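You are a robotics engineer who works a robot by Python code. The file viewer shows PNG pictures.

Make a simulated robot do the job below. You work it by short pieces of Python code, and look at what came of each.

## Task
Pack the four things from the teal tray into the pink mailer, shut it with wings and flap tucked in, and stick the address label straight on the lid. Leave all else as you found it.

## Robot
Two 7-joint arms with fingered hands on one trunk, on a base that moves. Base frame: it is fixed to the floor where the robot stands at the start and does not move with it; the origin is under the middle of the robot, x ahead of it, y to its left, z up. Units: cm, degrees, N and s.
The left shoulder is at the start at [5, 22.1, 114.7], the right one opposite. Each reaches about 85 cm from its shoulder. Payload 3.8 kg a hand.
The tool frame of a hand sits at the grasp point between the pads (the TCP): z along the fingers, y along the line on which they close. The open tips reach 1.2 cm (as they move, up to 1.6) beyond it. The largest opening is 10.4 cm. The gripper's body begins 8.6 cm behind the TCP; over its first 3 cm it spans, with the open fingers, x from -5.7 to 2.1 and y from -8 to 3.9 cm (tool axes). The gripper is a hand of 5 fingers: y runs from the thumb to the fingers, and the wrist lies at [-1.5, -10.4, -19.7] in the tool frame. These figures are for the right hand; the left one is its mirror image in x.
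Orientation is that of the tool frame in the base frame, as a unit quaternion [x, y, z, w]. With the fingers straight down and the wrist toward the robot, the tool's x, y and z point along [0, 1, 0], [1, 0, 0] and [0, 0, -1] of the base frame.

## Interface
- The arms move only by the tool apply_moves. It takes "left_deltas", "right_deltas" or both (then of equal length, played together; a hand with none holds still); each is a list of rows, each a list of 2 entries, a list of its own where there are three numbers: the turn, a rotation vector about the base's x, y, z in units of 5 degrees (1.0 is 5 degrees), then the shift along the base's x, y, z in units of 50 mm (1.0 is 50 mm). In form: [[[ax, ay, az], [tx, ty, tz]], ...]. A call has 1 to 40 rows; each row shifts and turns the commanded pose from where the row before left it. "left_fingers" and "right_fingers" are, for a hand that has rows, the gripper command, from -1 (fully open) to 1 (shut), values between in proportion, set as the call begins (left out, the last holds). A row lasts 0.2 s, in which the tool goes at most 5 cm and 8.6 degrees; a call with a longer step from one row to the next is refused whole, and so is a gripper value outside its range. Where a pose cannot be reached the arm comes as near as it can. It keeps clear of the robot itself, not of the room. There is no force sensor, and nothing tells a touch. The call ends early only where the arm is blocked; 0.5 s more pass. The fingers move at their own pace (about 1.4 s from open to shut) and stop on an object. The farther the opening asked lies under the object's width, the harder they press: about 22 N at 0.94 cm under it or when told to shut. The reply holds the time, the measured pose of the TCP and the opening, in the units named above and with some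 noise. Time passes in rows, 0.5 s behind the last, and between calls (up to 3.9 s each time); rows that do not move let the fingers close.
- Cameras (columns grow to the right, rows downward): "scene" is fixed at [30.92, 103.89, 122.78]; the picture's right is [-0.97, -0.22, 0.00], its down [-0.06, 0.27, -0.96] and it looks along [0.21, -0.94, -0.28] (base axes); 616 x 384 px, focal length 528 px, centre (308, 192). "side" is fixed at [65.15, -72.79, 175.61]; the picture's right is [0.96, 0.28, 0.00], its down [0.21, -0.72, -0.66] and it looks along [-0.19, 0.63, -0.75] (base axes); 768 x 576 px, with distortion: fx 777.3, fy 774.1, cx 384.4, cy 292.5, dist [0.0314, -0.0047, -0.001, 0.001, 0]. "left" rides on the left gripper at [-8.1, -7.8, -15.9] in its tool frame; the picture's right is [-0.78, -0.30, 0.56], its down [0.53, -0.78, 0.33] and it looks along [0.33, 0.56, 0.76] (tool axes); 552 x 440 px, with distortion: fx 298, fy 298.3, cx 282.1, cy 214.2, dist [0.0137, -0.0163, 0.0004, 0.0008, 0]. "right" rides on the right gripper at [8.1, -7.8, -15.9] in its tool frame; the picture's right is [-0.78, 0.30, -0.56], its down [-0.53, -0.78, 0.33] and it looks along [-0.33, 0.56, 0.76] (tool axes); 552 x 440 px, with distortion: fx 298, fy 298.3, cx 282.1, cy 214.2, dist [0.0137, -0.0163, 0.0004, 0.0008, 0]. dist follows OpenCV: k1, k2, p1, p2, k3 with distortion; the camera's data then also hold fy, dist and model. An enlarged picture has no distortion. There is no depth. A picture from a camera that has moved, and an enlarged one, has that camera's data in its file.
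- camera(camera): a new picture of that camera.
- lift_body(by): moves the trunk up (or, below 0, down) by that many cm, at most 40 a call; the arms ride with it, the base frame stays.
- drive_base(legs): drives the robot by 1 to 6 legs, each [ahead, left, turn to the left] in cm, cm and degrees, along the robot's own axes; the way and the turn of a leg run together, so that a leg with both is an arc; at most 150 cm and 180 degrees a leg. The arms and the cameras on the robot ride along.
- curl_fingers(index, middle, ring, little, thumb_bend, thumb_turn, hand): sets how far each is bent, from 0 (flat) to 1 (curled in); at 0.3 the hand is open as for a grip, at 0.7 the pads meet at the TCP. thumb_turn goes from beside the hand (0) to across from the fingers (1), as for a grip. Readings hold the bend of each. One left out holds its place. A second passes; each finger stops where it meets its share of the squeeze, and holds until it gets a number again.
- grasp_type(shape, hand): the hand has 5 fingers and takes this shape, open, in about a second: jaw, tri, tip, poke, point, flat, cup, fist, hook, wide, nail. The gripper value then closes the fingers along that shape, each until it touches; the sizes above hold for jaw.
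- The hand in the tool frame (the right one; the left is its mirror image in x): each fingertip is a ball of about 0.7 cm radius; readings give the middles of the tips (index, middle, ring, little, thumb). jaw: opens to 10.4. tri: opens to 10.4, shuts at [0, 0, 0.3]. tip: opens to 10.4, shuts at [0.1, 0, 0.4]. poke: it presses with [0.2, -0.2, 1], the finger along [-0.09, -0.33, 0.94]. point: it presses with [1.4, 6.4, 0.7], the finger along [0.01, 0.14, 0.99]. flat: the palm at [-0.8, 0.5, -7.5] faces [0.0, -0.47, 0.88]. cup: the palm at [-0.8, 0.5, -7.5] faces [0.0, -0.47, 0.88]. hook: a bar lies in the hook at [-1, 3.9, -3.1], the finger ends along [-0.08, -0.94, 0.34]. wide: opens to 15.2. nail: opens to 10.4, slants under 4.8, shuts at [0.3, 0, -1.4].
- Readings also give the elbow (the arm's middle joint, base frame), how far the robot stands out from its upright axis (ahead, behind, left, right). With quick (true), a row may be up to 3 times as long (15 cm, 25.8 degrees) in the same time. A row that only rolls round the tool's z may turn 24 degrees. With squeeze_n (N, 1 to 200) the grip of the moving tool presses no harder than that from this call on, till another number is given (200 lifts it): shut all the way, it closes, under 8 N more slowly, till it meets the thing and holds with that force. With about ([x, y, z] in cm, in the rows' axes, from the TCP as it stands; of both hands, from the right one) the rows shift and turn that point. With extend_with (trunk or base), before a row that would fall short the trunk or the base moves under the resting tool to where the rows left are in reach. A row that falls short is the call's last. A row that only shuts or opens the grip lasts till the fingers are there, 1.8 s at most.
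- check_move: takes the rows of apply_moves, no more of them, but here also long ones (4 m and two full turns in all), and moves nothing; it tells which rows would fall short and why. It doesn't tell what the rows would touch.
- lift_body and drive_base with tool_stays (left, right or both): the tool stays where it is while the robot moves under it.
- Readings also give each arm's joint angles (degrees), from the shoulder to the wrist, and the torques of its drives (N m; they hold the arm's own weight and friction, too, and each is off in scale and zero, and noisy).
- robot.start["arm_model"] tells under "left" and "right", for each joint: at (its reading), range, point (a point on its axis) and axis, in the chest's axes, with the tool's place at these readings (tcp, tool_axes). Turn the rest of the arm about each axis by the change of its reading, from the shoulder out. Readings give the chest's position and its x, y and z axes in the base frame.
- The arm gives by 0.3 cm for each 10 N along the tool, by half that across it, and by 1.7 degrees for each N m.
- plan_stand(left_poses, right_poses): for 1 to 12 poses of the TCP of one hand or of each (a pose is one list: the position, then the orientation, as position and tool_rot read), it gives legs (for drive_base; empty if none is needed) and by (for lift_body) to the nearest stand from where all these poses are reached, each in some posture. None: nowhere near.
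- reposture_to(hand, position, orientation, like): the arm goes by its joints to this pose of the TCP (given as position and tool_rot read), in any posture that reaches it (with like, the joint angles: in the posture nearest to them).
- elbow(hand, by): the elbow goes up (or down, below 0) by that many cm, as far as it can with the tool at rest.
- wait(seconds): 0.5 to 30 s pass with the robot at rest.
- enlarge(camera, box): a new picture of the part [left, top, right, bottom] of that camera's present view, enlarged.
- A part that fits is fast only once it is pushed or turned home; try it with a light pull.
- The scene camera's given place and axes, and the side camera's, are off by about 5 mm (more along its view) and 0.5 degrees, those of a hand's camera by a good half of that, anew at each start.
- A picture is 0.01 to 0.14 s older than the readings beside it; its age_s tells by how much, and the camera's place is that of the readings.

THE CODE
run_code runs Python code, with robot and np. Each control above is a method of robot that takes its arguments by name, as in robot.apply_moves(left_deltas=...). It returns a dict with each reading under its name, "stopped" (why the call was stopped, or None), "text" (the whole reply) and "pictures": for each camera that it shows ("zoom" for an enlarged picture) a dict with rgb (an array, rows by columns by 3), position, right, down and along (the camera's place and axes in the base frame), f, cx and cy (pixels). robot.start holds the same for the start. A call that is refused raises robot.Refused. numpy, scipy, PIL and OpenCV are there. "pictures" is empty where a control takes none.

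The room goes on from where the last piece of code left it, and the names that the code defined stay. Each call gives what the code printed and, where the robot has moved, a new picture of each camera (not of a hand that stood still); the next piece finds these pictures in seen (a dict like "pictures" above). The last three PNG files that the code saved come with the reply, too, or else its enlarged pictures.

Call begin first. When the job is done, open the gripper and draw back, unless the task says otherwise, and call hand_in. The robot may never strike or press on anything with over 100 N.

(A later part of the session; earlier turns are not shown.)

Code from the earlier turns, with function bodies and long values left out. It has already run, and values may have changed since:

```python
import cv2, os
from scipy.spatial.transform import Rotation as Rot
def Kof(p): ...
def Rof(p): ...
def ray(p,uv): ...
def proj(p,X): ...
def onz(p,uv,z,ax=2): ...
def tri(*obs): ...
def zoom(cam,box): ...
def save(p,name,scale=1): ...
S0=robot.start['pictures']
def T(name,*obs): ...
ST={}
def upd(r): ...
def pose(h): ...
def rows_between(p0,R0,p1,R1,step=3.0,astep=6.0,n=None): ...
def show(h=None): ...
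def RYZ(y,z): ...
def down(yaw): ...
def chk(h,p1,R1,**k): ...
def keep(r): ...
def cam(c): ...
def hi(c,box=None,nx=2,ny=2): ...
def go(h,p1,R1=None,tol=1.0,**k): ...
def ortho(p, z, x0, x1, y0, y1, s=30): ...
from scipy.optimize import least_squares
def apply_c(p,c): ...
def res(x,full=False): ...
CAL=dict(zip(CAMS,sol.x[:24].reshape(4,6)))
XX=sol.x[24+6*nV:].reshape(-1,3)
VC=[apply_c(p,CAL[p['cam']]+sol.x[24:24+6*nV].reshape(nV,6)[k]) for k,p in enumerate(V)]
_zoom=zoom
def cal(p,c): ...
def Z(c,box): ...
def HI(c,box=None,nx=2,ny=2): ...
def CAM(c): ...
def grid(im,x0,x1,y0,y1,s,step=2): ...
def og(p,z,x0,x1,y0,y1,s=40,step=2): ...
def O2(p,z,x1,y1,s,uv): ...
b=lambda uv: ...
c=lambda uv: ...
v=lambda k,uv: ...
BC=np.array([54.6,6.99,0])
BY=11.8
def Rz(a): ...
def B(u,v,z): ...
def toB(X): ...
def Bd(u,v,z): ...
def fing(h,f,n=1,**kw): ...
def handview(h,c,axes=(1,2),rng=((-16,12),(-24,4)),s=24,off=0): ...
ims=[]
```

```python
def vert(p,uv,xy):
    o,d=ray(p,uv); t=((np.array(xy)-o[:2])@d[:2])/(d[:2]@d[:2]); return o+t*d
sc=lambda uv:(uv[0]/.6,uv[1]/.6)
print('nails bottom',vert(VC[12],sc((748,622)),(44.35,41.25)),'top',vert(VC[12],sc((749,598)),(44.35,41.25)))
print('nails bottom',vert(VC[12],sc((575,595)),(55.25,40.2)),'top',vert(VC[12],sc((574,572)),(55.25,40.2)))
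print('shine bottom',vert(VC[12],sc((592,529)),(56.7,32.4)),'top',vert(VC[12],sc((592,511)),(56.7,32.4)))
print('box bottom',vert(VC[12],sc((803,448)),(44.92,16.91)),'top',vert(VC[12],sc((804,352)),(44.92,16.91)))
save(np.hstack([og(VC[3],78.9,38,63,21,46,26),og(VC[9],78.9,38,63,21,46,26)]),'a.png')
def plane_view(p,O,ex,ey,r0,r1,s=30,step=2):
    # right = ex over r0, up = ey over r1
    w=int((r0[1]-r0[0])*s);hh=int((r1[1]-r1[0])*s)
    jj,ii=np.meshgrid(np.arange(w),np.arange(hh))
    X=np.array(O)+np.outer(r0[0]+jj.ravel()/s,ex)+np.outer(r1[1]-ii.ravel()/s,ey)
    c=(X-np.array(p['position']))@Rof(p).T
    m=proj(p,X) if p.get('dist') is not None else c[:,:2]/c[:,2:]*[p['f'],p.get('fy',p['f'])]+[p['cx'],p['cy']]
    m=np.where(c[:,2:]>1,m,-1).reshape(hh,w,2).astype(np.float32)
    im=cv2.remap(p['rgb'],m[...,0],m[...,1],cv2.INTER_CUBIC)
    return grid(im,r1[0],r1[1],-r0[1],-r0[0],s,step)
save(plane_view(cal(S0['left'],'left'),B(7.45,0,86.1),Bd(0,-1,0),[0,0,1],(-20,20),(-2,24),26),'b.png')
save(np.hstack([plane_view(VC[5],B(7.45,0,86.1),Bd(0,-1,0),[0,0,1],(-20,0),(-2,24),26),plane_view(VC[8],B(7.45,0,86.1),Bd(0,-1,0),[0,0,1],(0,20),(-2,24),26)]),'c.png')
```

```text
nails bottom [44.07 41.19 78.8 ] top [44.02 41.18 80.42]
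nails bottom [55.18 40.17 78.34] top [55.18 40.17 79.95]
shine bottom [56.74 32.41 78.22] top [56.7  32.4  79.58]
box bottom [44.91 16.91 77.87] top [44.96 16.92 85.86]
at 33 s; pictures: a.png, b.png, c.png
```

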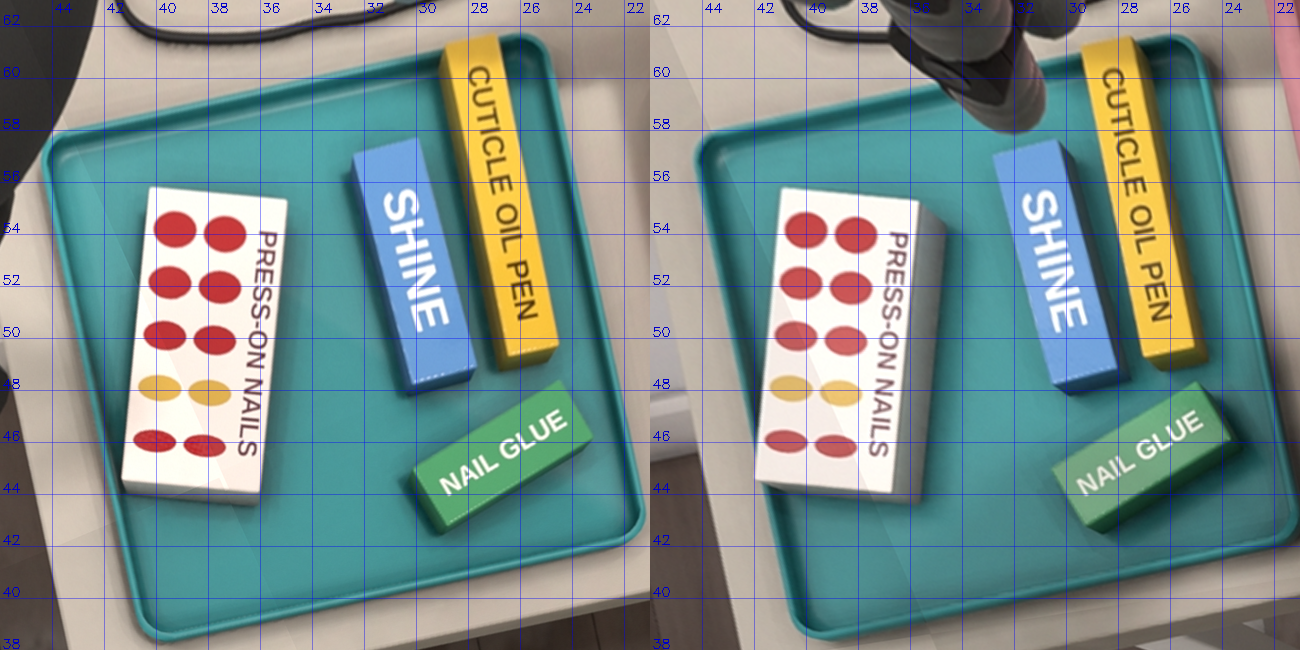

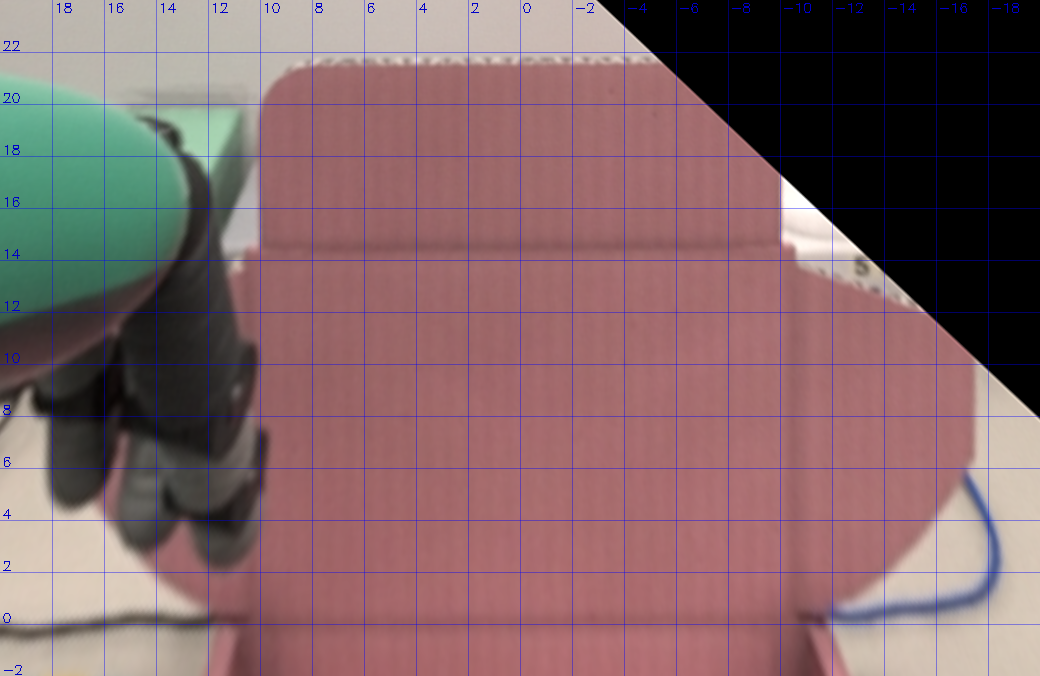

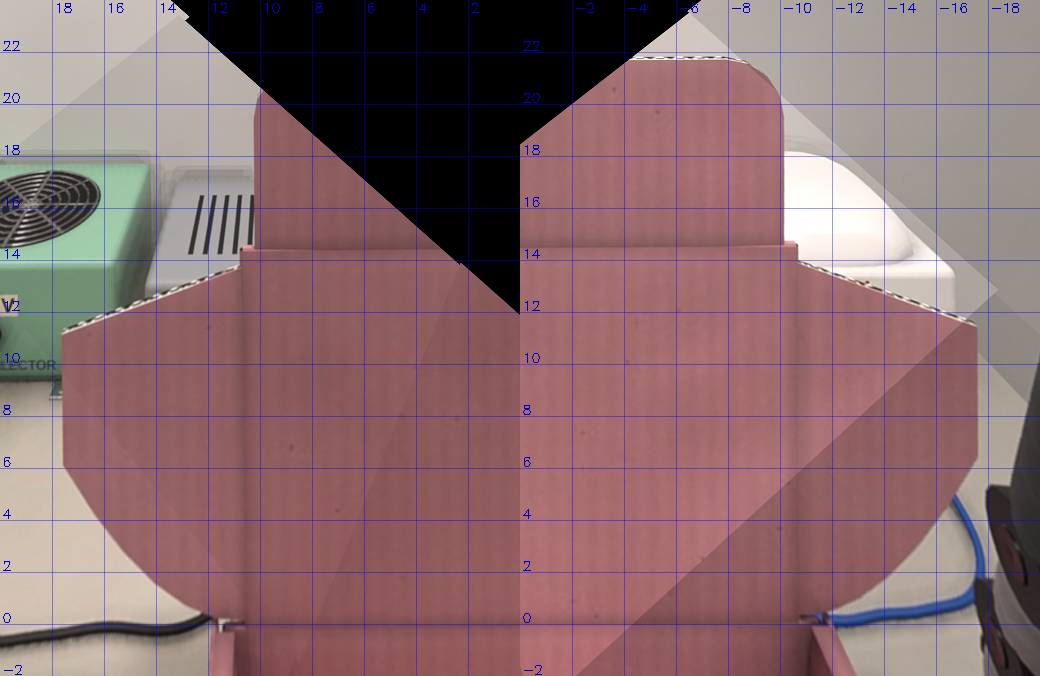

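```python
def fo(w): return float(np.clip(1-w/5.2,-1,1))
def fine(h,p,R,it=2,**k):
    for i in range(it):
        pp,RR=pose(h)
        if np.linalg.norm(pp-np.array(p))<0.08 and np.degrees((RR*R.inv()).magnitude())<0.3: break
        go(h,p,R,**k)
Rn=down(-95.6); Pn=np.array([49.9,37.95,79.7])
print(chk('left',Pn,Rn))
go('left',[48,37,94],down(-45),f=fo(6.5))
go('left',Pn+[0,0,10],Rn)
go('left',Pn+[0,0,2.2],Rn,step=2); fine('left',Pn+[0,0,2.2],Rn)
show('left')
a=Z('left',[180,130,400,340]);b_=Z('scene',[220,260,370,384]);c_=Z('side',[410,130,530,230])
```

```text
left hand would fall short: row 18 (row 18: joint 1, 5 at its end (1 is at the shoulder); short by 0.5 cm and 3.0 degrees; another posture of the arm reaches the last pose; with extend_with the robot looks for a place from which the rows are in reach)
left fingertips at the last pose, as now bent (base frame): [[49.2, 37.5, 79.2], [50.9, 37.3, 79.4], [52.5, 37.2, 79.7], [54.1, 36.8, 80.9], [49.9, 38.2, 79.5]]
left at [48.02 36.92 93.83] err [ 0.02 -0.08 -0.17] rot err 0.3 w 6.58
left at [49.85 37.91 89.77] err [-0.05 -0.04  0.07] rot err 0.2 w 6.58
left at [49.84 37.85 81.94] err [-0.06 -0.1   0.04] rot err 0.3 w 6.58
left at [49.87 38.05 81.83] err [-0.03  0.1  -0.07] rot err 0.4 w 6.58
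left at [49.88 37.96 81.92] err [-0.02  0.01  0.02] rot err 0.5 w 6.58
left [49.88 37.96 81.92] y [-0.1  -0.99 -0.01] z [ 0.    0.01 -1.  ] w 6.58 q [-66.7, 126.1, 37.3, 64.6, 157.8, -69.8, -115.0] elb [23.79, 44.64, 117.24]
at 40 s; pictures: scene, left, side, 174_zoom.png, 175_zoom.png, 176_zoom.png
```

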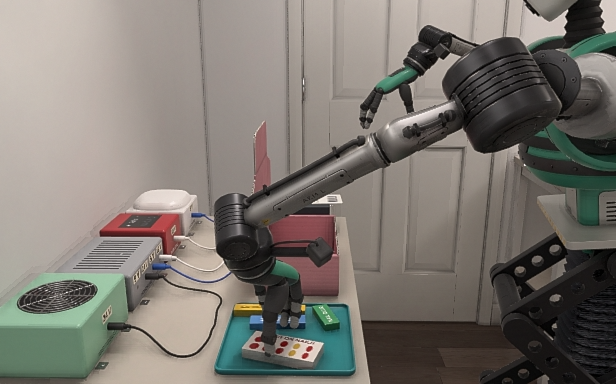

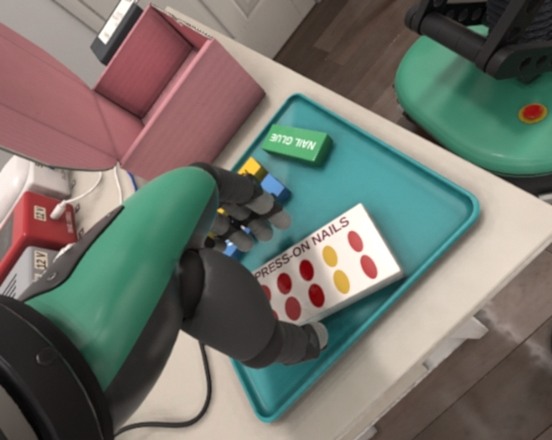

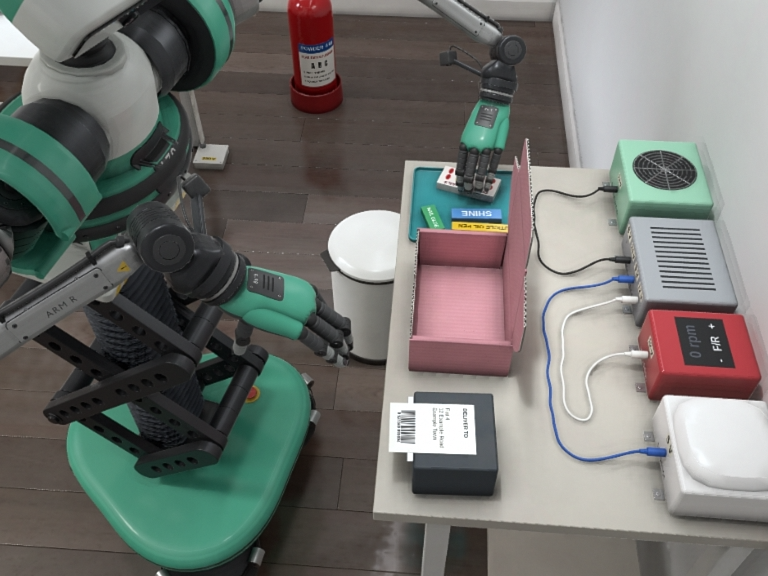

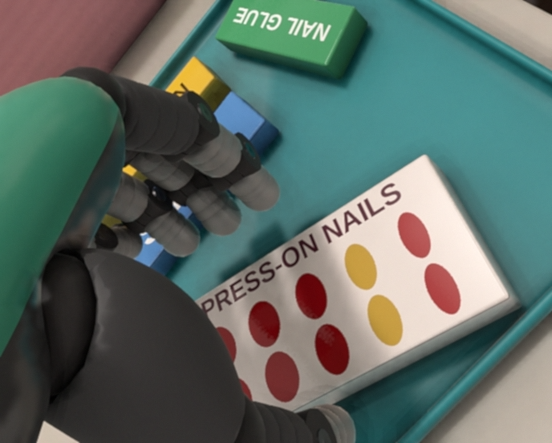

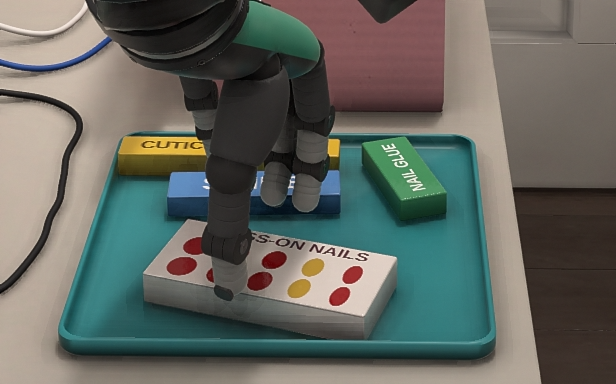

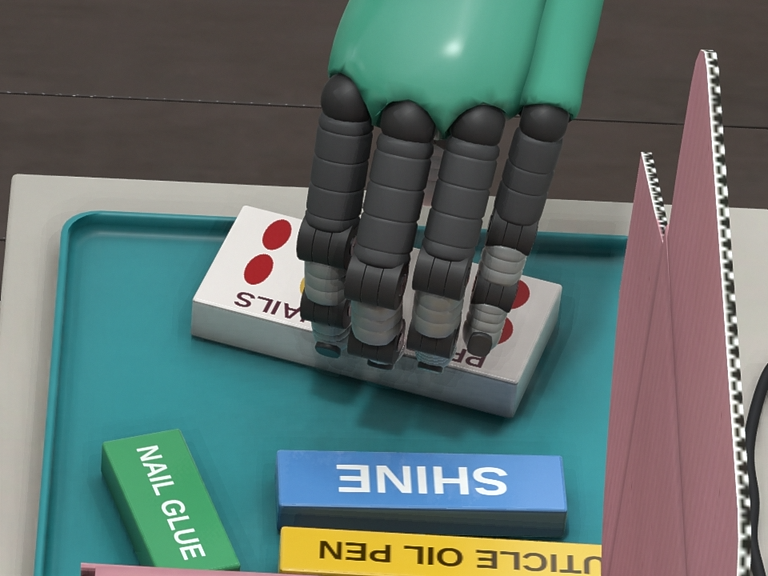

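```python
def chkpath(h,wps,step=3.0,astep=6.0):
    p0,R0=pose(h);rows=[]
    for p,R in wps:
        rows+=rows_between(p0,R0,p,R,step,astep);p0,R0=np.array(p,float),R
    if len(rows)>40:
        return chkpath(h,wps,step*1.5,astep*1.5)
    t=robot.check_move(**{h+'_deltas':rows})['text'].split('\n')[0];print(len(rows),t);return t
Rb=down(BY-90)
path=[(Pn,Rn),(Pn+[0,0,12],Rn),(B(0.5,4.9,91),Rb),(B(0.7,4.9,79.9),Rb)]
chkpath('left',path)
r=upd(robot.elbow(hand='left',by=-12));show('left')
chkpath('left',path)
```

```text
18 left hand would fall short: row 1 (row 1: joint 1, 5 at its end (1 is at the shoulder); short by 1.1 cm and 0.0 degrees; another posture of the arm reaches the last pose; with extend_with the robot looks for a place from which the rows are in reach)
left [49.88 37.96 81.92] y [-0.1  -0.99 -0.01] z [ 0.    0.01 -1.  ] w 6.58 q [-66.7, 126.1, 37.3, 64.6, 157.8, -69.8, -115.0] elb [23.79, 44.64, 117.24]
18 left hand would fall short: row 1 (row 1: joint 1, 5 at its end (1 is at the shoulder); short by 1.1 cm and 0.0 degrees; another posture of the arm reaches the last pose; with extend_with the robot looks for a place from which the rows are in reach)
at 41 s; pictures: scene, side
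```

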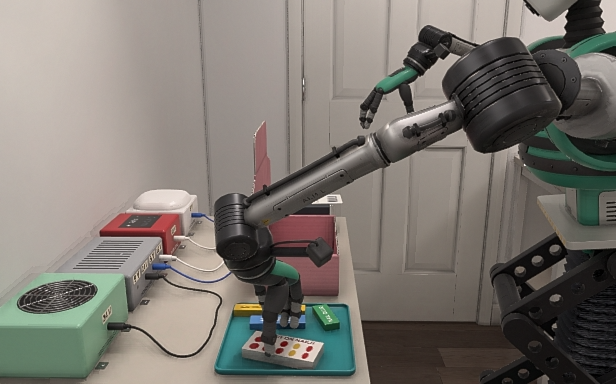

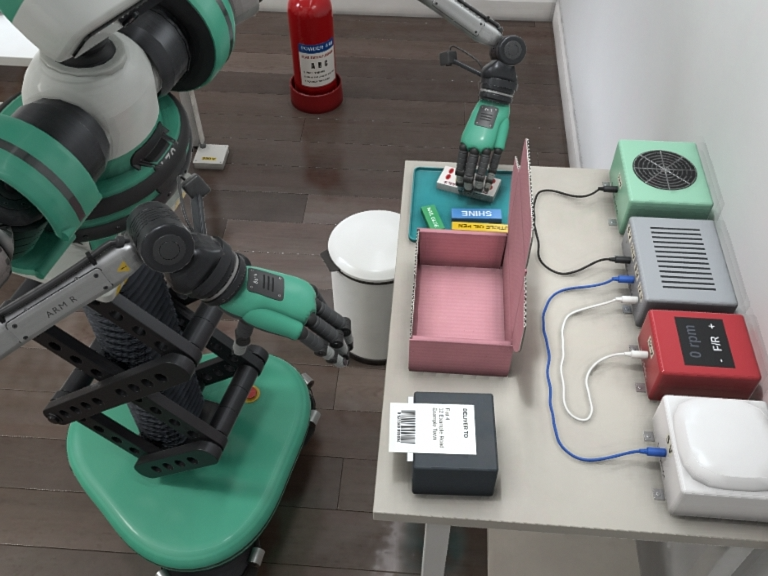

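```python
AM=robot.start['arm_model']
def chest(): return np.array(ST['chest position']),np.array(ST['chest axes']).T
def fk(h,q,ch=None,allp=False):
    m=AM[h];cp,cR=ch if ch is not None else chest()
    R=np.eye(3);t=np.zeros(3);pts=[]
    for i in range(7):
        a=np.array(m['axis'][i]);a/=np.linalg.norm(a);p=np.array(m['point'][i])
        pts.append(cp+cR@(R@p+t))
        Ri=Rot.from_rotvec(a*np.radians(q[i]-m['at'][i])).as_matrix()
        t=t+R@(p-Ri@p);R=R@Ri
    P=cp+cR@(R@np.array(m['tcp'])+t);RR=Rot.from_matrix(cR@R@np.array(m['tool_axes']).T)
    return (P,RR,pts) if allp else (P,RR)
for h in('left','right'):
    P,RR,pts=fk(h,ST[h+'_joint angles'],allp=True);print(P,pose(h)[0],np.degrees((RR*pose(h)[1].inv()).magnitude()),pts[3])
def ik(h,p,R,q0,ch=None,w=0.02):
    rg=np.array(AM[h]['range']);mid=rg.mean(1);half=(rg[:,1]-rg[:,0])/2
    def f(q):
        P,RR=fk(h,q,ch)
        return np.concatenate([P-p,np.degrees((RR*R.inv()).as_rotvec())*.5,w*10*((q-mid)/half)**3])
    s=least_squares(f,np.clip(q0,rg[:,0]+1,rg[:,1]-1),bounds=(rg[:,0],rg[:,1]),max_nfev=60)
    return s.x,np.linalg.norm(s.fun[:6]),np.min(np.minimum(s.x-rg[:,0],rg[:,1]-s.x))
QN=[40,40,-20,100,40,-70,0]
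def iks(h,p,R,n=8,ch=None):
    rg=np.array(AM[h]['range']);rs=np.random.RandomState(0);out=[]
    for i in range(n):
        q,e,m=ik(h,np.array(p,float),R,np.array(QN) if i==0 else rs.uniform(rg[:,0],rg[:,1])*.8,ch)
        if e<0.3 and not any(np.abs(q-o[0]).max()<8 for o in out): out.append((q,m))
    for q,m in out: print(np.round(q),'margin %.0f'%m,'elbow',fk(h,q,ch,True)[2][3])
    return out
for p,R in path: print(p);iks('left',p,R)
```

```text
[49.95 38.02 81.98] [49.88 37.96 81.92] 0.22980202658887983 [ 23.64  44.72 117.34]
[ 39.88 -23.86 104.1 ] [ 39.95 -23.97 104.03] 0.056456172087665436 [  7.92 -51.23 115.63]
[49.9  37.95 79.7 ]
[  61.   58.  -58.   62.  111.  -86. -100.] margin 29 elbow [ 20.14  45.54 105.4 ]
[ 75.  60. -81.  62. -57.  80.  77.] margin 35 elbow [ 20.83  46.1  108.46]
[101.   1. 125.  62.  86.  95.  24.] margin 20 elbow [ 34.21  25.15 114.3 ]
[  99.   -0.  121.   62.  -91.  -97. -156.] margin 16 elbow [ 34.24  24.65 113.55]
[49.9  37.95 91.7 ]
[ 80.  65. -69.  70. 118. -92. -91.] margin 23 elbow [ 19.5   47.45 111.08]
[ 92.  66. -87.  70. -55.  88.  87.] margin 27 elbow [ 19.55  47.64 113.32]
[119.   0. 128.  70.  71.  98.  27.] margin 17 elbow [ 32.88  24.67 123.62]
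[ 119.   -0.  128.   70. -108.  -98. -153.] margin 17 elbow [ 32.94  24.52 123.45]
[54.09 11.89 91.  ]
[ 72.  43. -60.  89.  95. -72. -42.] margin 43 elbow [ 26.27  40.41 105.91]
[ 91.  47. -86.  89. -70.  60. 136.] margin 36 elbow [ 26.78  41.7  112.1 ]
[ 56.  31. -34.  89.  77. -87. -43.] margin 28 elbow [25.73 36.   99.19]
[54.28 11.93 79.9 ]
[ 59.  39. -58.  81.  88. -65. -50.] margin 50 elbow [ 24.94  38.6  100.76]
[ 75.  43. -81.  81. -77.  54. 128.] margin 44 elbow [ 26.53  40.09 105.89]
[ 39.  12. -13.  81.  51. -92. -61.] margin 23 elbow [22.13 27.66 91.52]
at 41 s; pictures: none, as the robot has not moved
```

```python
def repost(h,p,R,like):
    r=upd(robot.reposture_to(hand=h,position=list(map(float,p)),orientation=list(map(float,R.as_quat())),like=list(map(float,like))))
    if r['stopped']: print('STOPPED',r['stopped'])
    show(h);return r
go('left',Pn+[0,0,10],Rn)
go('left',[42,40,100],down(-80));show('left')
q,e,m=ik('left',np.array([43,40,100.]),down(-85),np.array([70,65,-60,80,118,-92,-80]));print(q,e,m)
r=repost('left',[43,40,100],down(-85),q);print(r['text'][:300])
chkpath('left',[(Pn+[0,0,10],Rn)]+path)
```

```text
left at [49.9  38.02 89.6 ] err [ 0.    0.07 -0.1 ] rot err 0.5 w 6.58
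left at [42.31 39.97 99.94] err [ 0.31 -0.03 -0.06] rot err 0.4 w 6.58
left [42.31 39.97 99.94] y [ 0.17 -0.98  0.  ] z [-0.01 -0.   -1.  ] w 6.58 q [-16.6, 95.4, 27.8, 93.4, 130.9, -82.9, -75.5] elb [9.26, 51.11, 117.75]
[ 75.45  83.31 -57.95  89.81 123.68 -91.49 -75.77] 0.000992065054802022 23.50681320686877
left [ 43.03  40.02 100.04] y [ 0.08 -1.    0.  ] z [ 0.  0. -1.] w 6.58 q [-67.8, 95.4, 87.4, 90.4, 127.6, -91.7, -75.5] elb [11.21, 50.86, 113.94]
t: 47.4
left_position: [43.03, 40.02, 100.04]
left_tool_rot: [0.999, 0.041, 0.0, 0.0]
left_grip_width: 6.58
left_shape: jaw
left_bend: [0.45, 0.45, 0.45, 0.45, 0.44, 1.0]
left_fingertips: [[-0.53, 4.0, 0.44], [1.13, 4.04, 0.4], [2.76, 3.99, -0.06], [4.17, 4.29, -1.17], [0.03, -4.0, 0.23]]
left_joint
26 every row is in reach
at 47 s; pictures: scene, left, side
```

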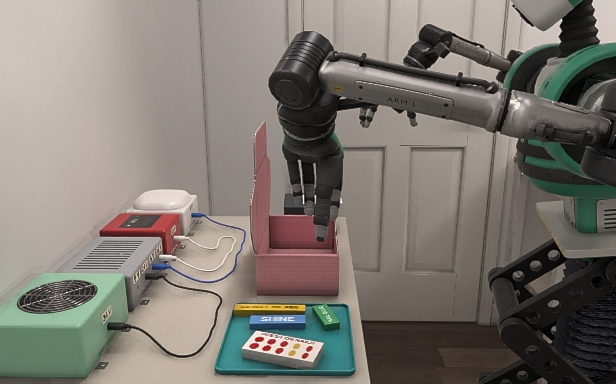

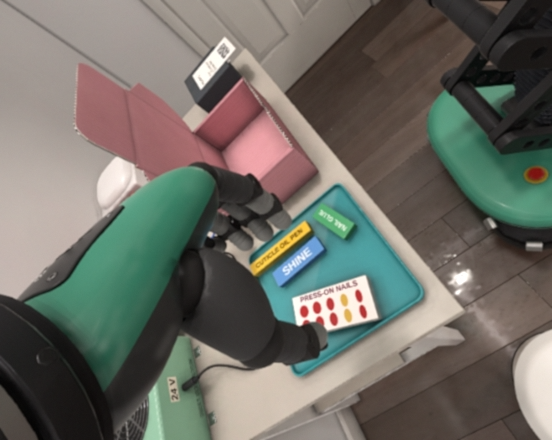

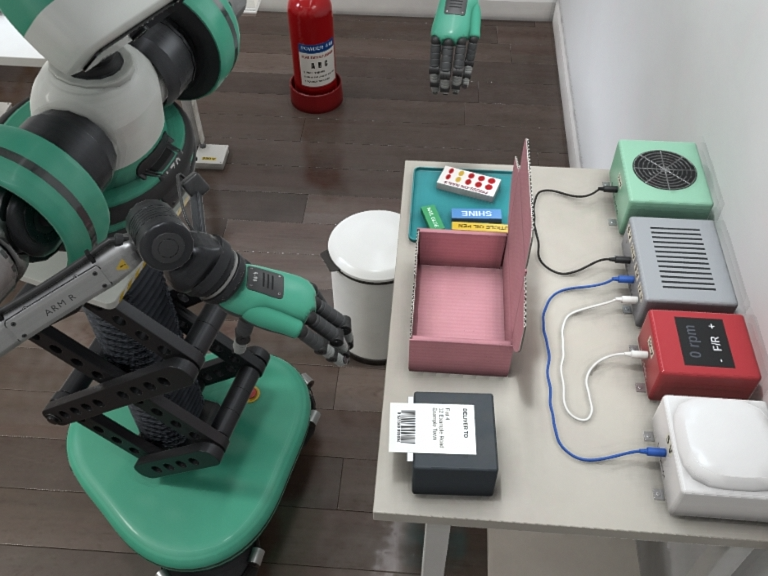

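```python
print(ST['chest position'],ST['chest axes'],ST['trunk travel left (down, up)'])
q,e,m=ik('left',np.array([44,26,100.]),down(-70),np.array([60,55,-40,100,100,-85,-50]));print(q,e,m)
r=repost('left',[44,26,100],down(-70),q)
chkpath('left',[(Pn+[0,0,10],Rn)]+path)
```

```text
[1.6, -0.05, 113.37] [[0.9869, 0.0, -0.1614], [0.0, 1.0, 0.0001], [0.1614, -0.0001, 0.9869]] [-20.6, 25.1]
[ 72.29  78.96 -48.81 112.11 113.59 -76.03 -38.25] 0.00035989562991164736 31.886475433922868
left [ 43.91  26.03 100.02] y [ 0.34 -0.94  0.01] z [ 0.   -0.01 -1.  ] w 6.58 q [-64.6, 98.0, 85.9, 112.7, 120.2, -70.6, -41.0] elb [13.07, 50.36, 113.78]
27 every row is in reach
at 52 s; pictures: scene, left, side
```

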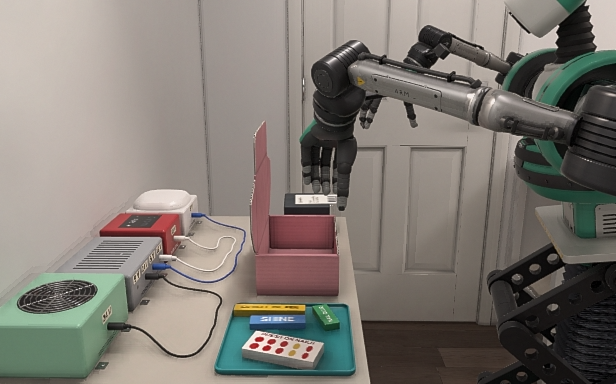

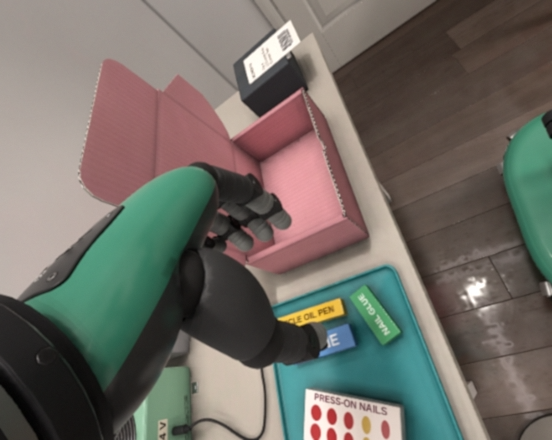

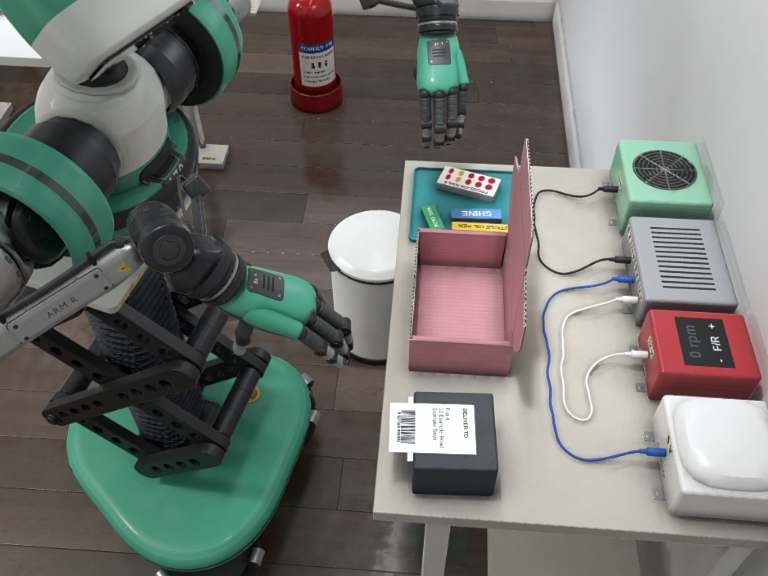

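```python
go('left',Pn+[0,0,10],Rn);show('left')
go('left',Pn+[0,0,2.2],Rn,step=2); fine('left',Pn+[0,0,2.2],Rn)
show('left');chkpath('left',path)
```

```text
left at [49.98 37.9  89.56] err [ 0.08 -0.05 -0.14] rot err 0.4 w 6.58
left [49.98 37.9  89.56] y [-0.09 -1.   -0.  ] z [ 0.01  0.   -1.  ] w 6.58 q [-59.6, 117.2, 50.7, 71.5, 143.7, -78.8, -101.3] elb [20.51, 46.85, 117.61]
left at [50.02 38.06 81.85] err [ 0.12  0.11 -0.05] rot err 0.4 w 6.58
left at [49.72 37.84 81.94] err [-0.18 -0.11  0.04] rot err 0.4 w 6.58
left at [50.01 38.01 82.01] err [0.11 0.06 0.11] rot err 0.4 w 6.58
left [50.01 38.01 82.01] y [-0.1 -1.   0. ] z [ 0.01 -0.   -1.  ] w 6.58 q [-67.6, 125.0, 39.5, 64.6, 156.6, -70.3, -114.5] elb [23.45, 44.86, 117.2]
18 left hand would fall short: row 1 (row 1: joint 1, 5 at its end (1 is at the shoulder); short by 0.5 cm and 0.0 degrees; another posture of the arm reaches the last pose; with extend_with the robot looks for a place from which the rows are in reach)
at 57 s; pictures: scene, left, side
```

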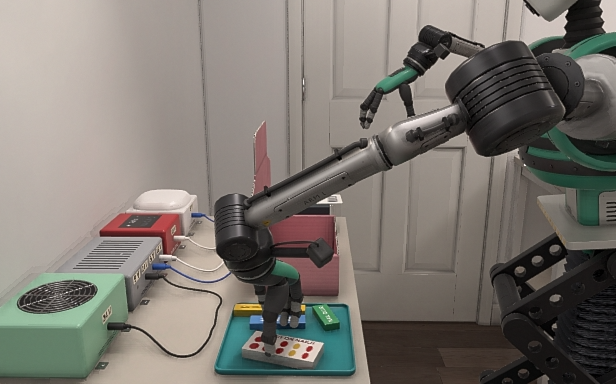

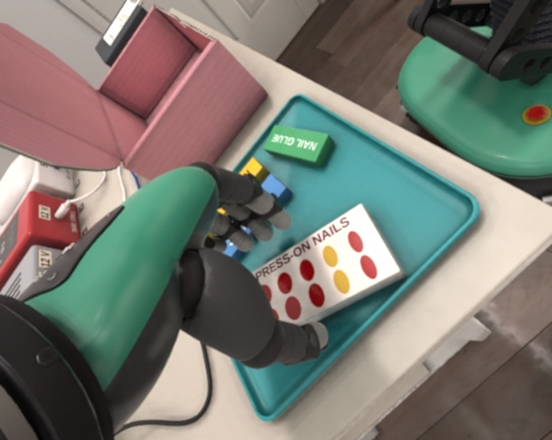

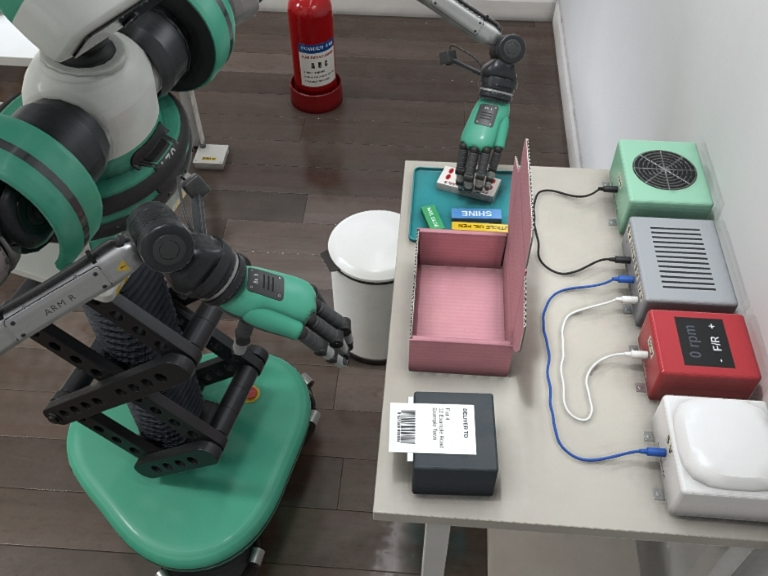

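```python
go('left',Pn+[0,0,10],Rn)
go('left',[42,40,100],down(-80));show('left')
go('left',[42,28,102],down(-60));show('left')
r=upd(robot.elbow(hand='left',by=-14));show('left')
chkpath('left',[(Pn+[0,0,10],Rn),(Pn+[0,0,2],Rn)]+path)
```

```text
left at [49.79 38.18 89.79] err [-0.11  0.23  0.09] rot err 0.4 w 6.58
left at [42.02 39.69 99.96] err [ 0.02 -0.31 -0.04] rot err 0.3 w 6.58
left [42.02 39.69 99.96] y [ 0.17 -0.99  0.  ] z [-0. -0. -1.] w 6.58 q [-17.0, 94.4, 30.1, 94.3, 130.0, -83.9, -74.1] elb [9.28, 51.2, 116.77]
left at [ 42.01  28.08 102.01] err [0.01 0.08 0.01] rot err 0.4 w 6.58
left [ 42.01  28.08 102.01] y [ 0.5  -0.86 -0.  ] z [-0.  0. -1.] w 6.58 q [-11.7, 92.9, 30.8, 117.7, 116.9, -66.9, -32.9] elb [8.28, 51.19, 116.63]
left [ 42.    28.12 102.  ] y [ 0.5  -0.87 -0.  ] z [-0.  0. -1.] w 6.58 q [-11.6, 92.6, 31.6, 117.7, 117.1, -67.6, -32.9] elb [8.48, 51.13, 116.28]
27 left hand would fall short: row 27 (row 27: joint 1, 2 at its end (1 is at the shoulder); short by 0.4 cm and 0.0 degrees; another posture of the arm reaches the last pose; with extend_with the robot looks for a place from which the rows are in reach)
at 61 s; pictures: scene, left, side
```

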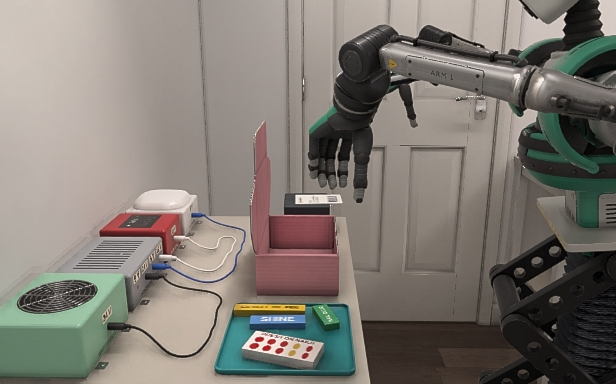

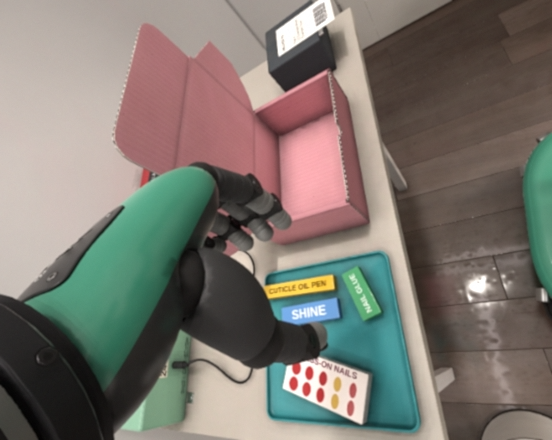

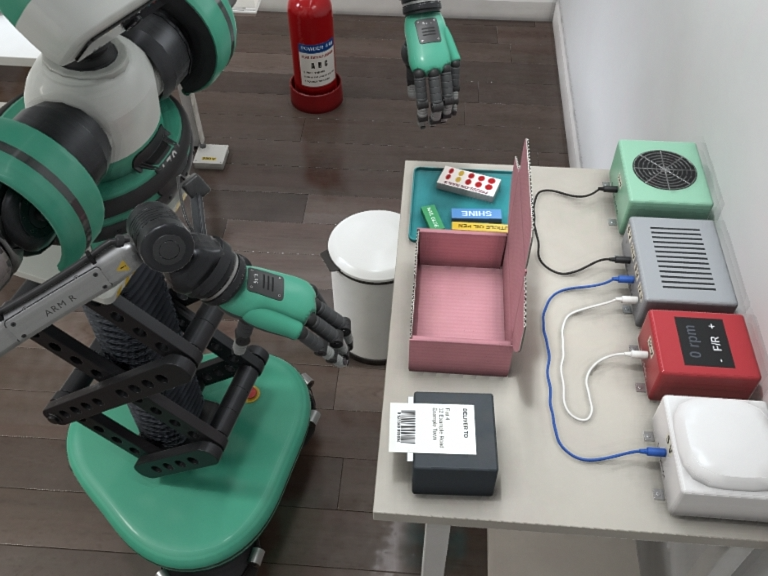

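```python
def ik_near(h,p,R,q0,w=0.01):
    rg=np.array(AM[h]['range'])
    def f(q):
        P,RR=fk(h,q)
        return np.concatenate([P-p,np.degrees((RR*R.inv()).as_rotvec())*.5,w*(q-q0)*.1])
    s=least_squares(f,np.clip(q0,rg[:,0]+1,rg[:,1]-1),bounds=(rg[:,0],rg[:,1]),max_nfev=80)
    return s.x,np.linalg.norm(s.fun[:6])
def jpath(h,q1):
    q0=np.array(ST[h+'_joint angles'])
    for t in np.linspace(0,1,6): print(fk(h,q0+(q1-q0)*t)[0],end=' ')
    print()
pt=np.array([44,24,100.]);Rt=down(-60)
q,e=ik_near('left',pt,Rt,np.array([50,50,-25,115,90,-95,-35.]));print(q,e);jpath('left',q)
r=repost('left',pt,Rt,q);print(r['text'])
chkpath('left',[(Pn+[0,0,10],Rn),(Pn+[0,0,2],Rn)]+path)
```

```text
[ 38.03  59.82  -8.38 117.65  91.05 -88.68 -21.98] 0.00014972914000379724
[ 41.92  27.87 101.95] [ 41.68  29.64 101.25] [ 41.74  29.99 100.43] [42.2  29.02 99.77] [43.01 26.93 99.56] [ 44.  24. 100.] 
left [43.9  23.94 99.96] y [ 0.5  -0.86 -0.  ] z [-0. -0. -1.] w 6.58 q [38.6, 60.0, -8.8, 118.0, 91.1, -88.5, -21.1] elb [15.39, 47.06, 102.85]
t: 63.4
left_position: [43.9, 23.94, 99.96]
left_tool_rot: [0.965, 0.261, -0.001, 0.0]
left_grip_width: 6.58
left_shape: jaw
left_bend: [0.45, 0.45, 0.45, 0.45, 0.44, 1.0]
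left_fingertips: [[-0.53, 4.0, 0.44], [1.13, 4.04, 0.4], [2.76, 3.99, -0.06], [4.17, 4.29, -1.17], [0.03, -4.0, 0.23]]
left_joint angles: [38.6, 60.0, -8.8, 118.0, 91.1, -88.5, -21.1]
left_joint torques: [10.24, 8.05, 6.21, 1.95, 0.27, 0.79, -0.07]
left_elbow: [15.39, 47.06, 102.85]
right_position: [39.91, -23.91, 103.96]
right_tool_rot: [0.574, 0.819, -0.002, 0.003]
right_grip_width: 10.37
right_shape: jaw
right_bend: [0.3, 0.3, 0.3, 0.3, 0.3, 0.97]
right_fingertips: [[0.56, 5.75, 0.35], [-1.21, 5.88, 0.42], [-2.77, 5.86, 0.03], [-4.34, 5.68, -1.91], [-0.01, -5.95, 0.28]]
right_joint angles: [20.3, 91.3, 8.6, 138.0, 87.4, -70.5, 30.9]
right_joint torques: [7.3, 12.24, 5.02, -0.33, -0.59, 0.46, -0.02]
right_elbow: [8.13, -51.48, 115.76]
trunk travel left (down, up): [-22.1, 23.6]
robot x, y, heading: [-0.07, 0.12, 0.0]
stands out: [50.7, 31.6, 55.1, 58.1]
chest position: [1.4, -0.11, 114.69]
chest axes: [[0.9891, 0.0, -0.1473], [0.0, 1.0, 0.0], [0.1473, 0.0, 0.9891]]
28 every row is in reach
at 63 s; pictures: scene, left, side
```

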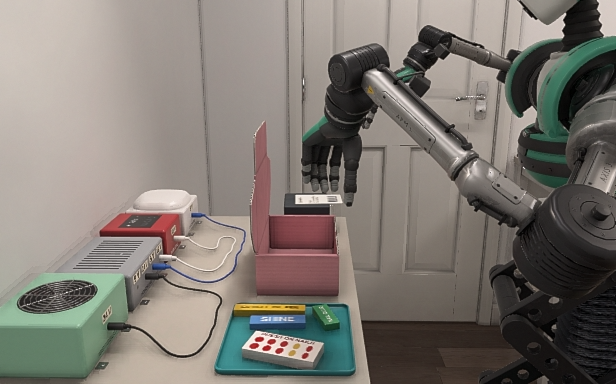

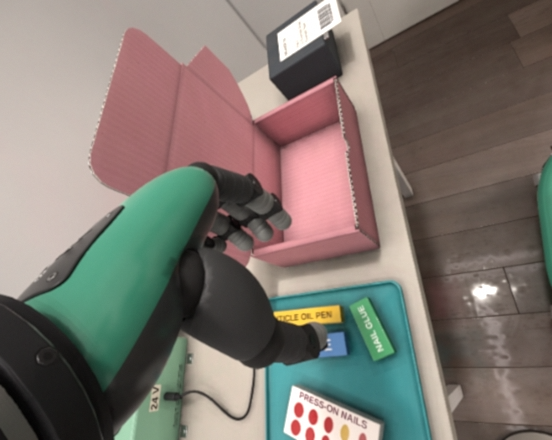

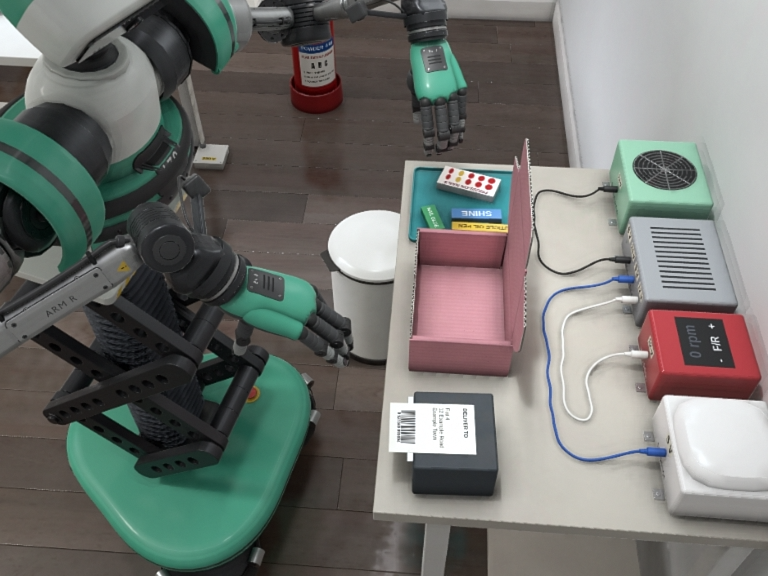

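```python
CMD={}
def cur(h): return CMD.get(h) or pose(h)
def move(wl=None,wr=None,fl=None,fr=None,step=3.0,astep=6.0,tol=1.0,pad=0,quiet=False,**kw):
    """wl, wr: lists of (p,R) waypoints, played together"""
    W={h:w for h,w in(('left',wl),('right',wr)) if w is not None}
    n=len(next(iter(W.values())));rows={h:[] for h in W};st={h:cur(h) for h in W}
    for i in range(n):
        k=max(len(rows_between(*st[h],np.array(W[h][i][0],float),W[h][i][1],step,astep)) for h in W)
        for h in W:
            rows[h]+=rows_between(*st[h],np.array(W[h][i][0],float),W[h][i][1],n=k);st[h]=(np.array(W[h][i][0],float),W[h][i][1])
    for h in W: rows[h]+=[[[0,0,0],[0,0,0]]]*pad
    N=len(next(iter(rows.values())))
    for j in range(0,N,40):
        a={h+'_deltas':rows[h][j:j+40] for h in W}
        if fl is not None:a['left_fingers']=fl
        if fr is not None:a['right_fingers']=fr
        r=upd(robot.apply_moves(**a,**kw))
        if r['stopped'] or 'short' in r['text']: break
    bad=bool(r['stopped']) or 'short' in r['text']
    for h in W:
        p,R=pose(h);e=p-st[h][0];ea=np.degrees((R*st[h][1].inv()).magnitude())
        if not quiet: print(h,'at',p,'B',toB(p),'err',e,'%.1f deg'%ea,'w',ST[h+'_grip_width'])
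        CMD[h]=st[h]
        if np.linalg.norm(e)>tol or ea>4: bad=True
    if bad:
        for h in W: CMD.pop(h,None)
        print(r['text']);raise RuntimeError('fell short')
    return r
def go(h,p,R=None,f=None,**k):
    if R is None:R=cur(h)[1]
    return move(wl=[(p,R)],fl=f,**k) if h=='left' else move(wr=[(p,R)],fr=f,**k)
def repost(h,p,R,like):
    r=upd(robot.reposture_to(hand=h,position=list(map(float,p)),orientation=list(map(float,R.as_quat())),like=list(map(float,like))))
    CMD.pop(h,None)
    if r['stopped']: print('STOPPED',r['stopped'])
    show(h);return r
go('left',Pn+[0,0,10],Rn);show('left')
go('left',Pn+[0,0,2.2],Rn,step=2)
go('left',Pn+[0,0,1.0],Rn,step=.6)
show('left')
```

```text
left at [49.98 37.94 89.6 ] B [ 1.81 31.24 89.6 ] err [ 0.08 -0.01 -0.1 ] 0.5 deg w 6.58
left [49.98 37.94 89.6 ] y [-0.11 -0.99 -0.  ] z [ 0.  0. -1.] w 6.58 q [54.0, 52.2, -24.4, 69.4, 93.8, -106.4, -88.0] elb [20.62, 44.38, 102.87]
left at [49.9  38.04 81.94] B [ 1.75 31.35 81.94] err [0.   0.09 0.04] 0.4 deg w 6.58
left at [49.85 38.04 80.71] B [ 1.7  31.37 80.71] err [-0.05  0.09  0.01] 0.4 deg w 6.58
left [49.85 38.04 80.71] y [-0.1  -0.99 -0.  ] z [ 0.  0. -1.] w 6.58 q [47.7, 48.9, -25.9, 63.5, 90.1, -98.9, -96.6] elb [20.29, 43.39, 100.68]
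at 68 s; pictures: scene, left, side
```

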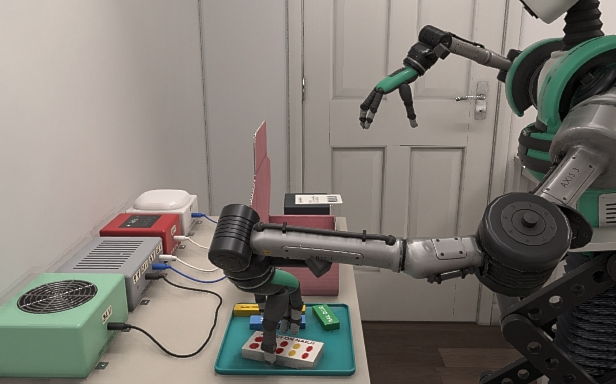

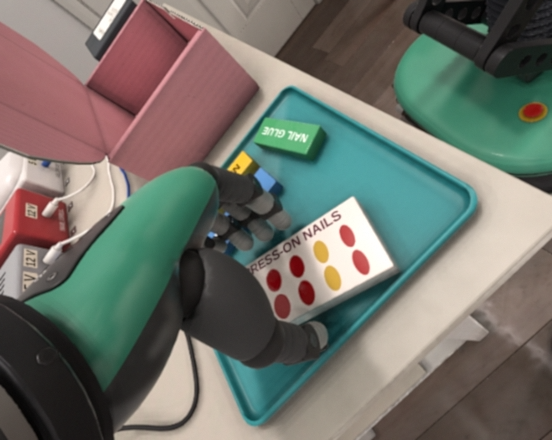

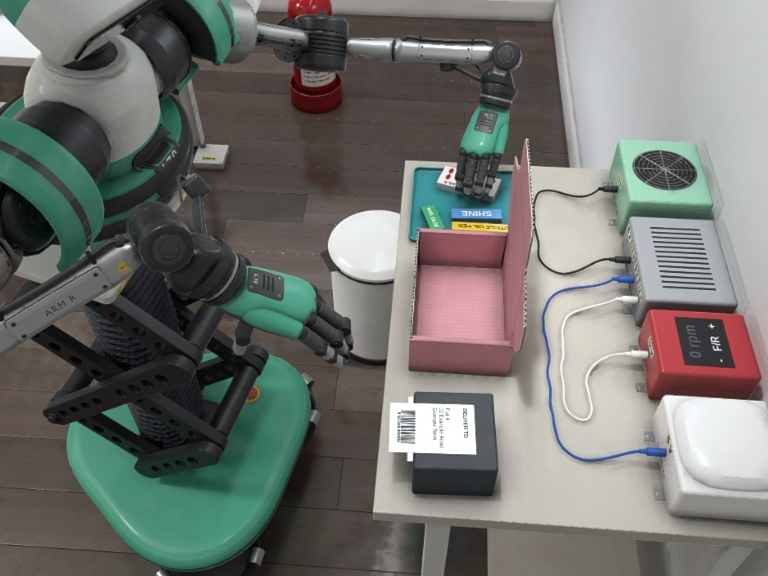

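```python
go('left',Pn+[0,0,-0.1],Rn,step=.5)
r=fing('left',1,squeeze_n=8);print(ST['left_grip_width'],ST['left_fingertips'])
go('left',Pn+[0,0,4],Rn,step=.8);print(ST['left_fingertips'])
a=Z('left',[180,130,420,360]);b_=Z('scene',[220,260,370,384])
```

```text
left at [50.14 37.81 79.66] B [ 1.94 31.08 79.66] err [ 0.24 -0.14  0.06] 0.5 deg w 6.54
5.21 [[-0.56, 3.2, 0.42], [1.13, 3.17, 0.41], [2.71, 3.21, 0.04], [4.38, 3.45, -1.21], [0.0, -3.38, 0.33]]
left at [50.09 37.88 83.77] B [ 1.9  31.16 83.77] err [ 0.19 -0.07  0.07] 0.4 deg w 4.56
[[-0.58, 2.84, 0.37], [1.19, 2.84, 0.38], [2.8, 2.8, -0.01], [4.29, 2.49, -1.18], [0.0, -3.38, 0.33]]
at 71 s; pictures: scene, left, side, 212_zoom.png, 213_zoom.png
```

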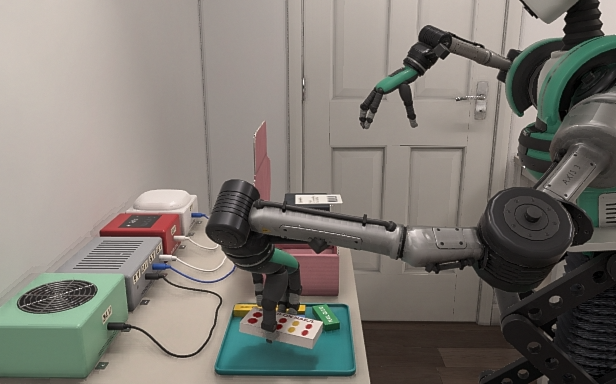

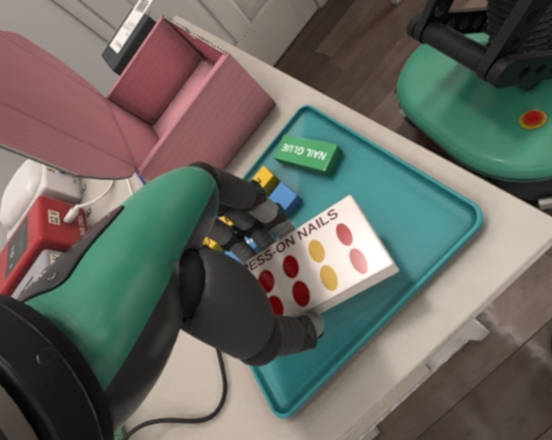

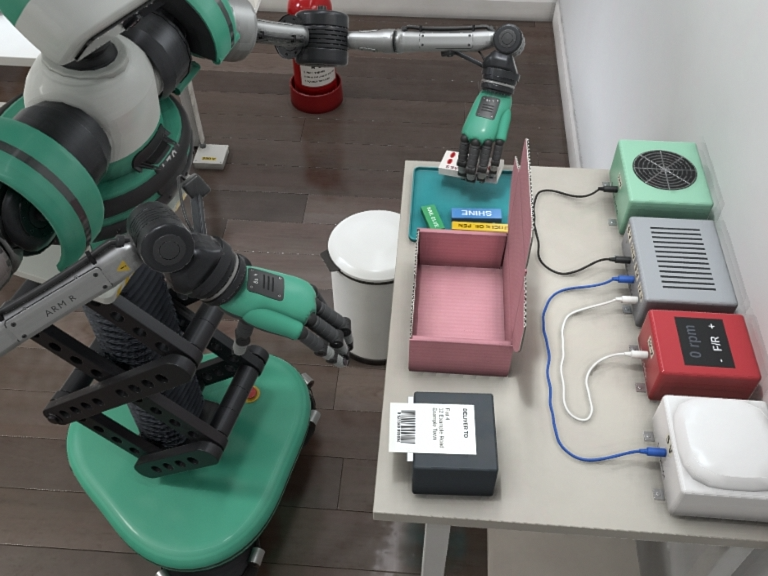

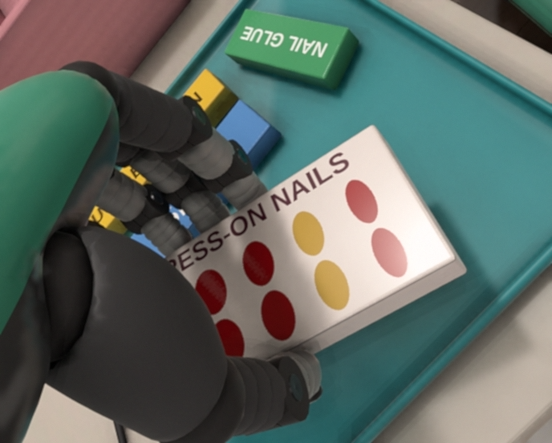

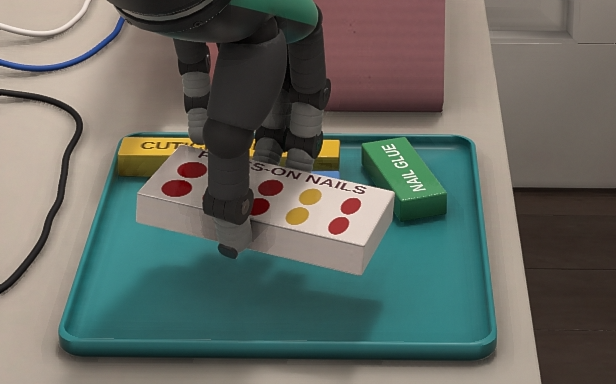

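```python
c_=Z('side',[410,120,530,220])
def toT(h,X): p,R=pose(h);return R.inv().apply(np.array(X)-p)
X1=T('near-right top',(a,(374,124)),(b_,(393,190)));X2=T('near-left top',(a,(456,256)),(b_,(363,244)));X3=T('near-left bot',(a,(467,270)),(b_,(361,275)))
print(toT('left',[X1,X2,X3]))
r=upd(robot.wait(seconds=1));print(ST['left_grip_width'],ST['left_fingertips'])
```

```text
near-right top [43.94 36.22 83.48] [0.09 0.09]
near-left top [44.29 41.35 83.61] [0.07 0.07]
near-left bot [44.4  41.36 82.05] [0.04 0.04]
[[-5.95  2.29  0.27]
 [-6.13 -2.85  0.16]
 [-6.03 -2.87  1.72]]
4.56 [[-0.58, 2.84, 0.37], [1.19, 2.84, 0.38], [2.8, 2.8, -0.01], [4.29, 2.49, -1.18], [0.0, -3.38, 0.33]]
at 72 s; pictures: scene, side, 215_zoom.png
```

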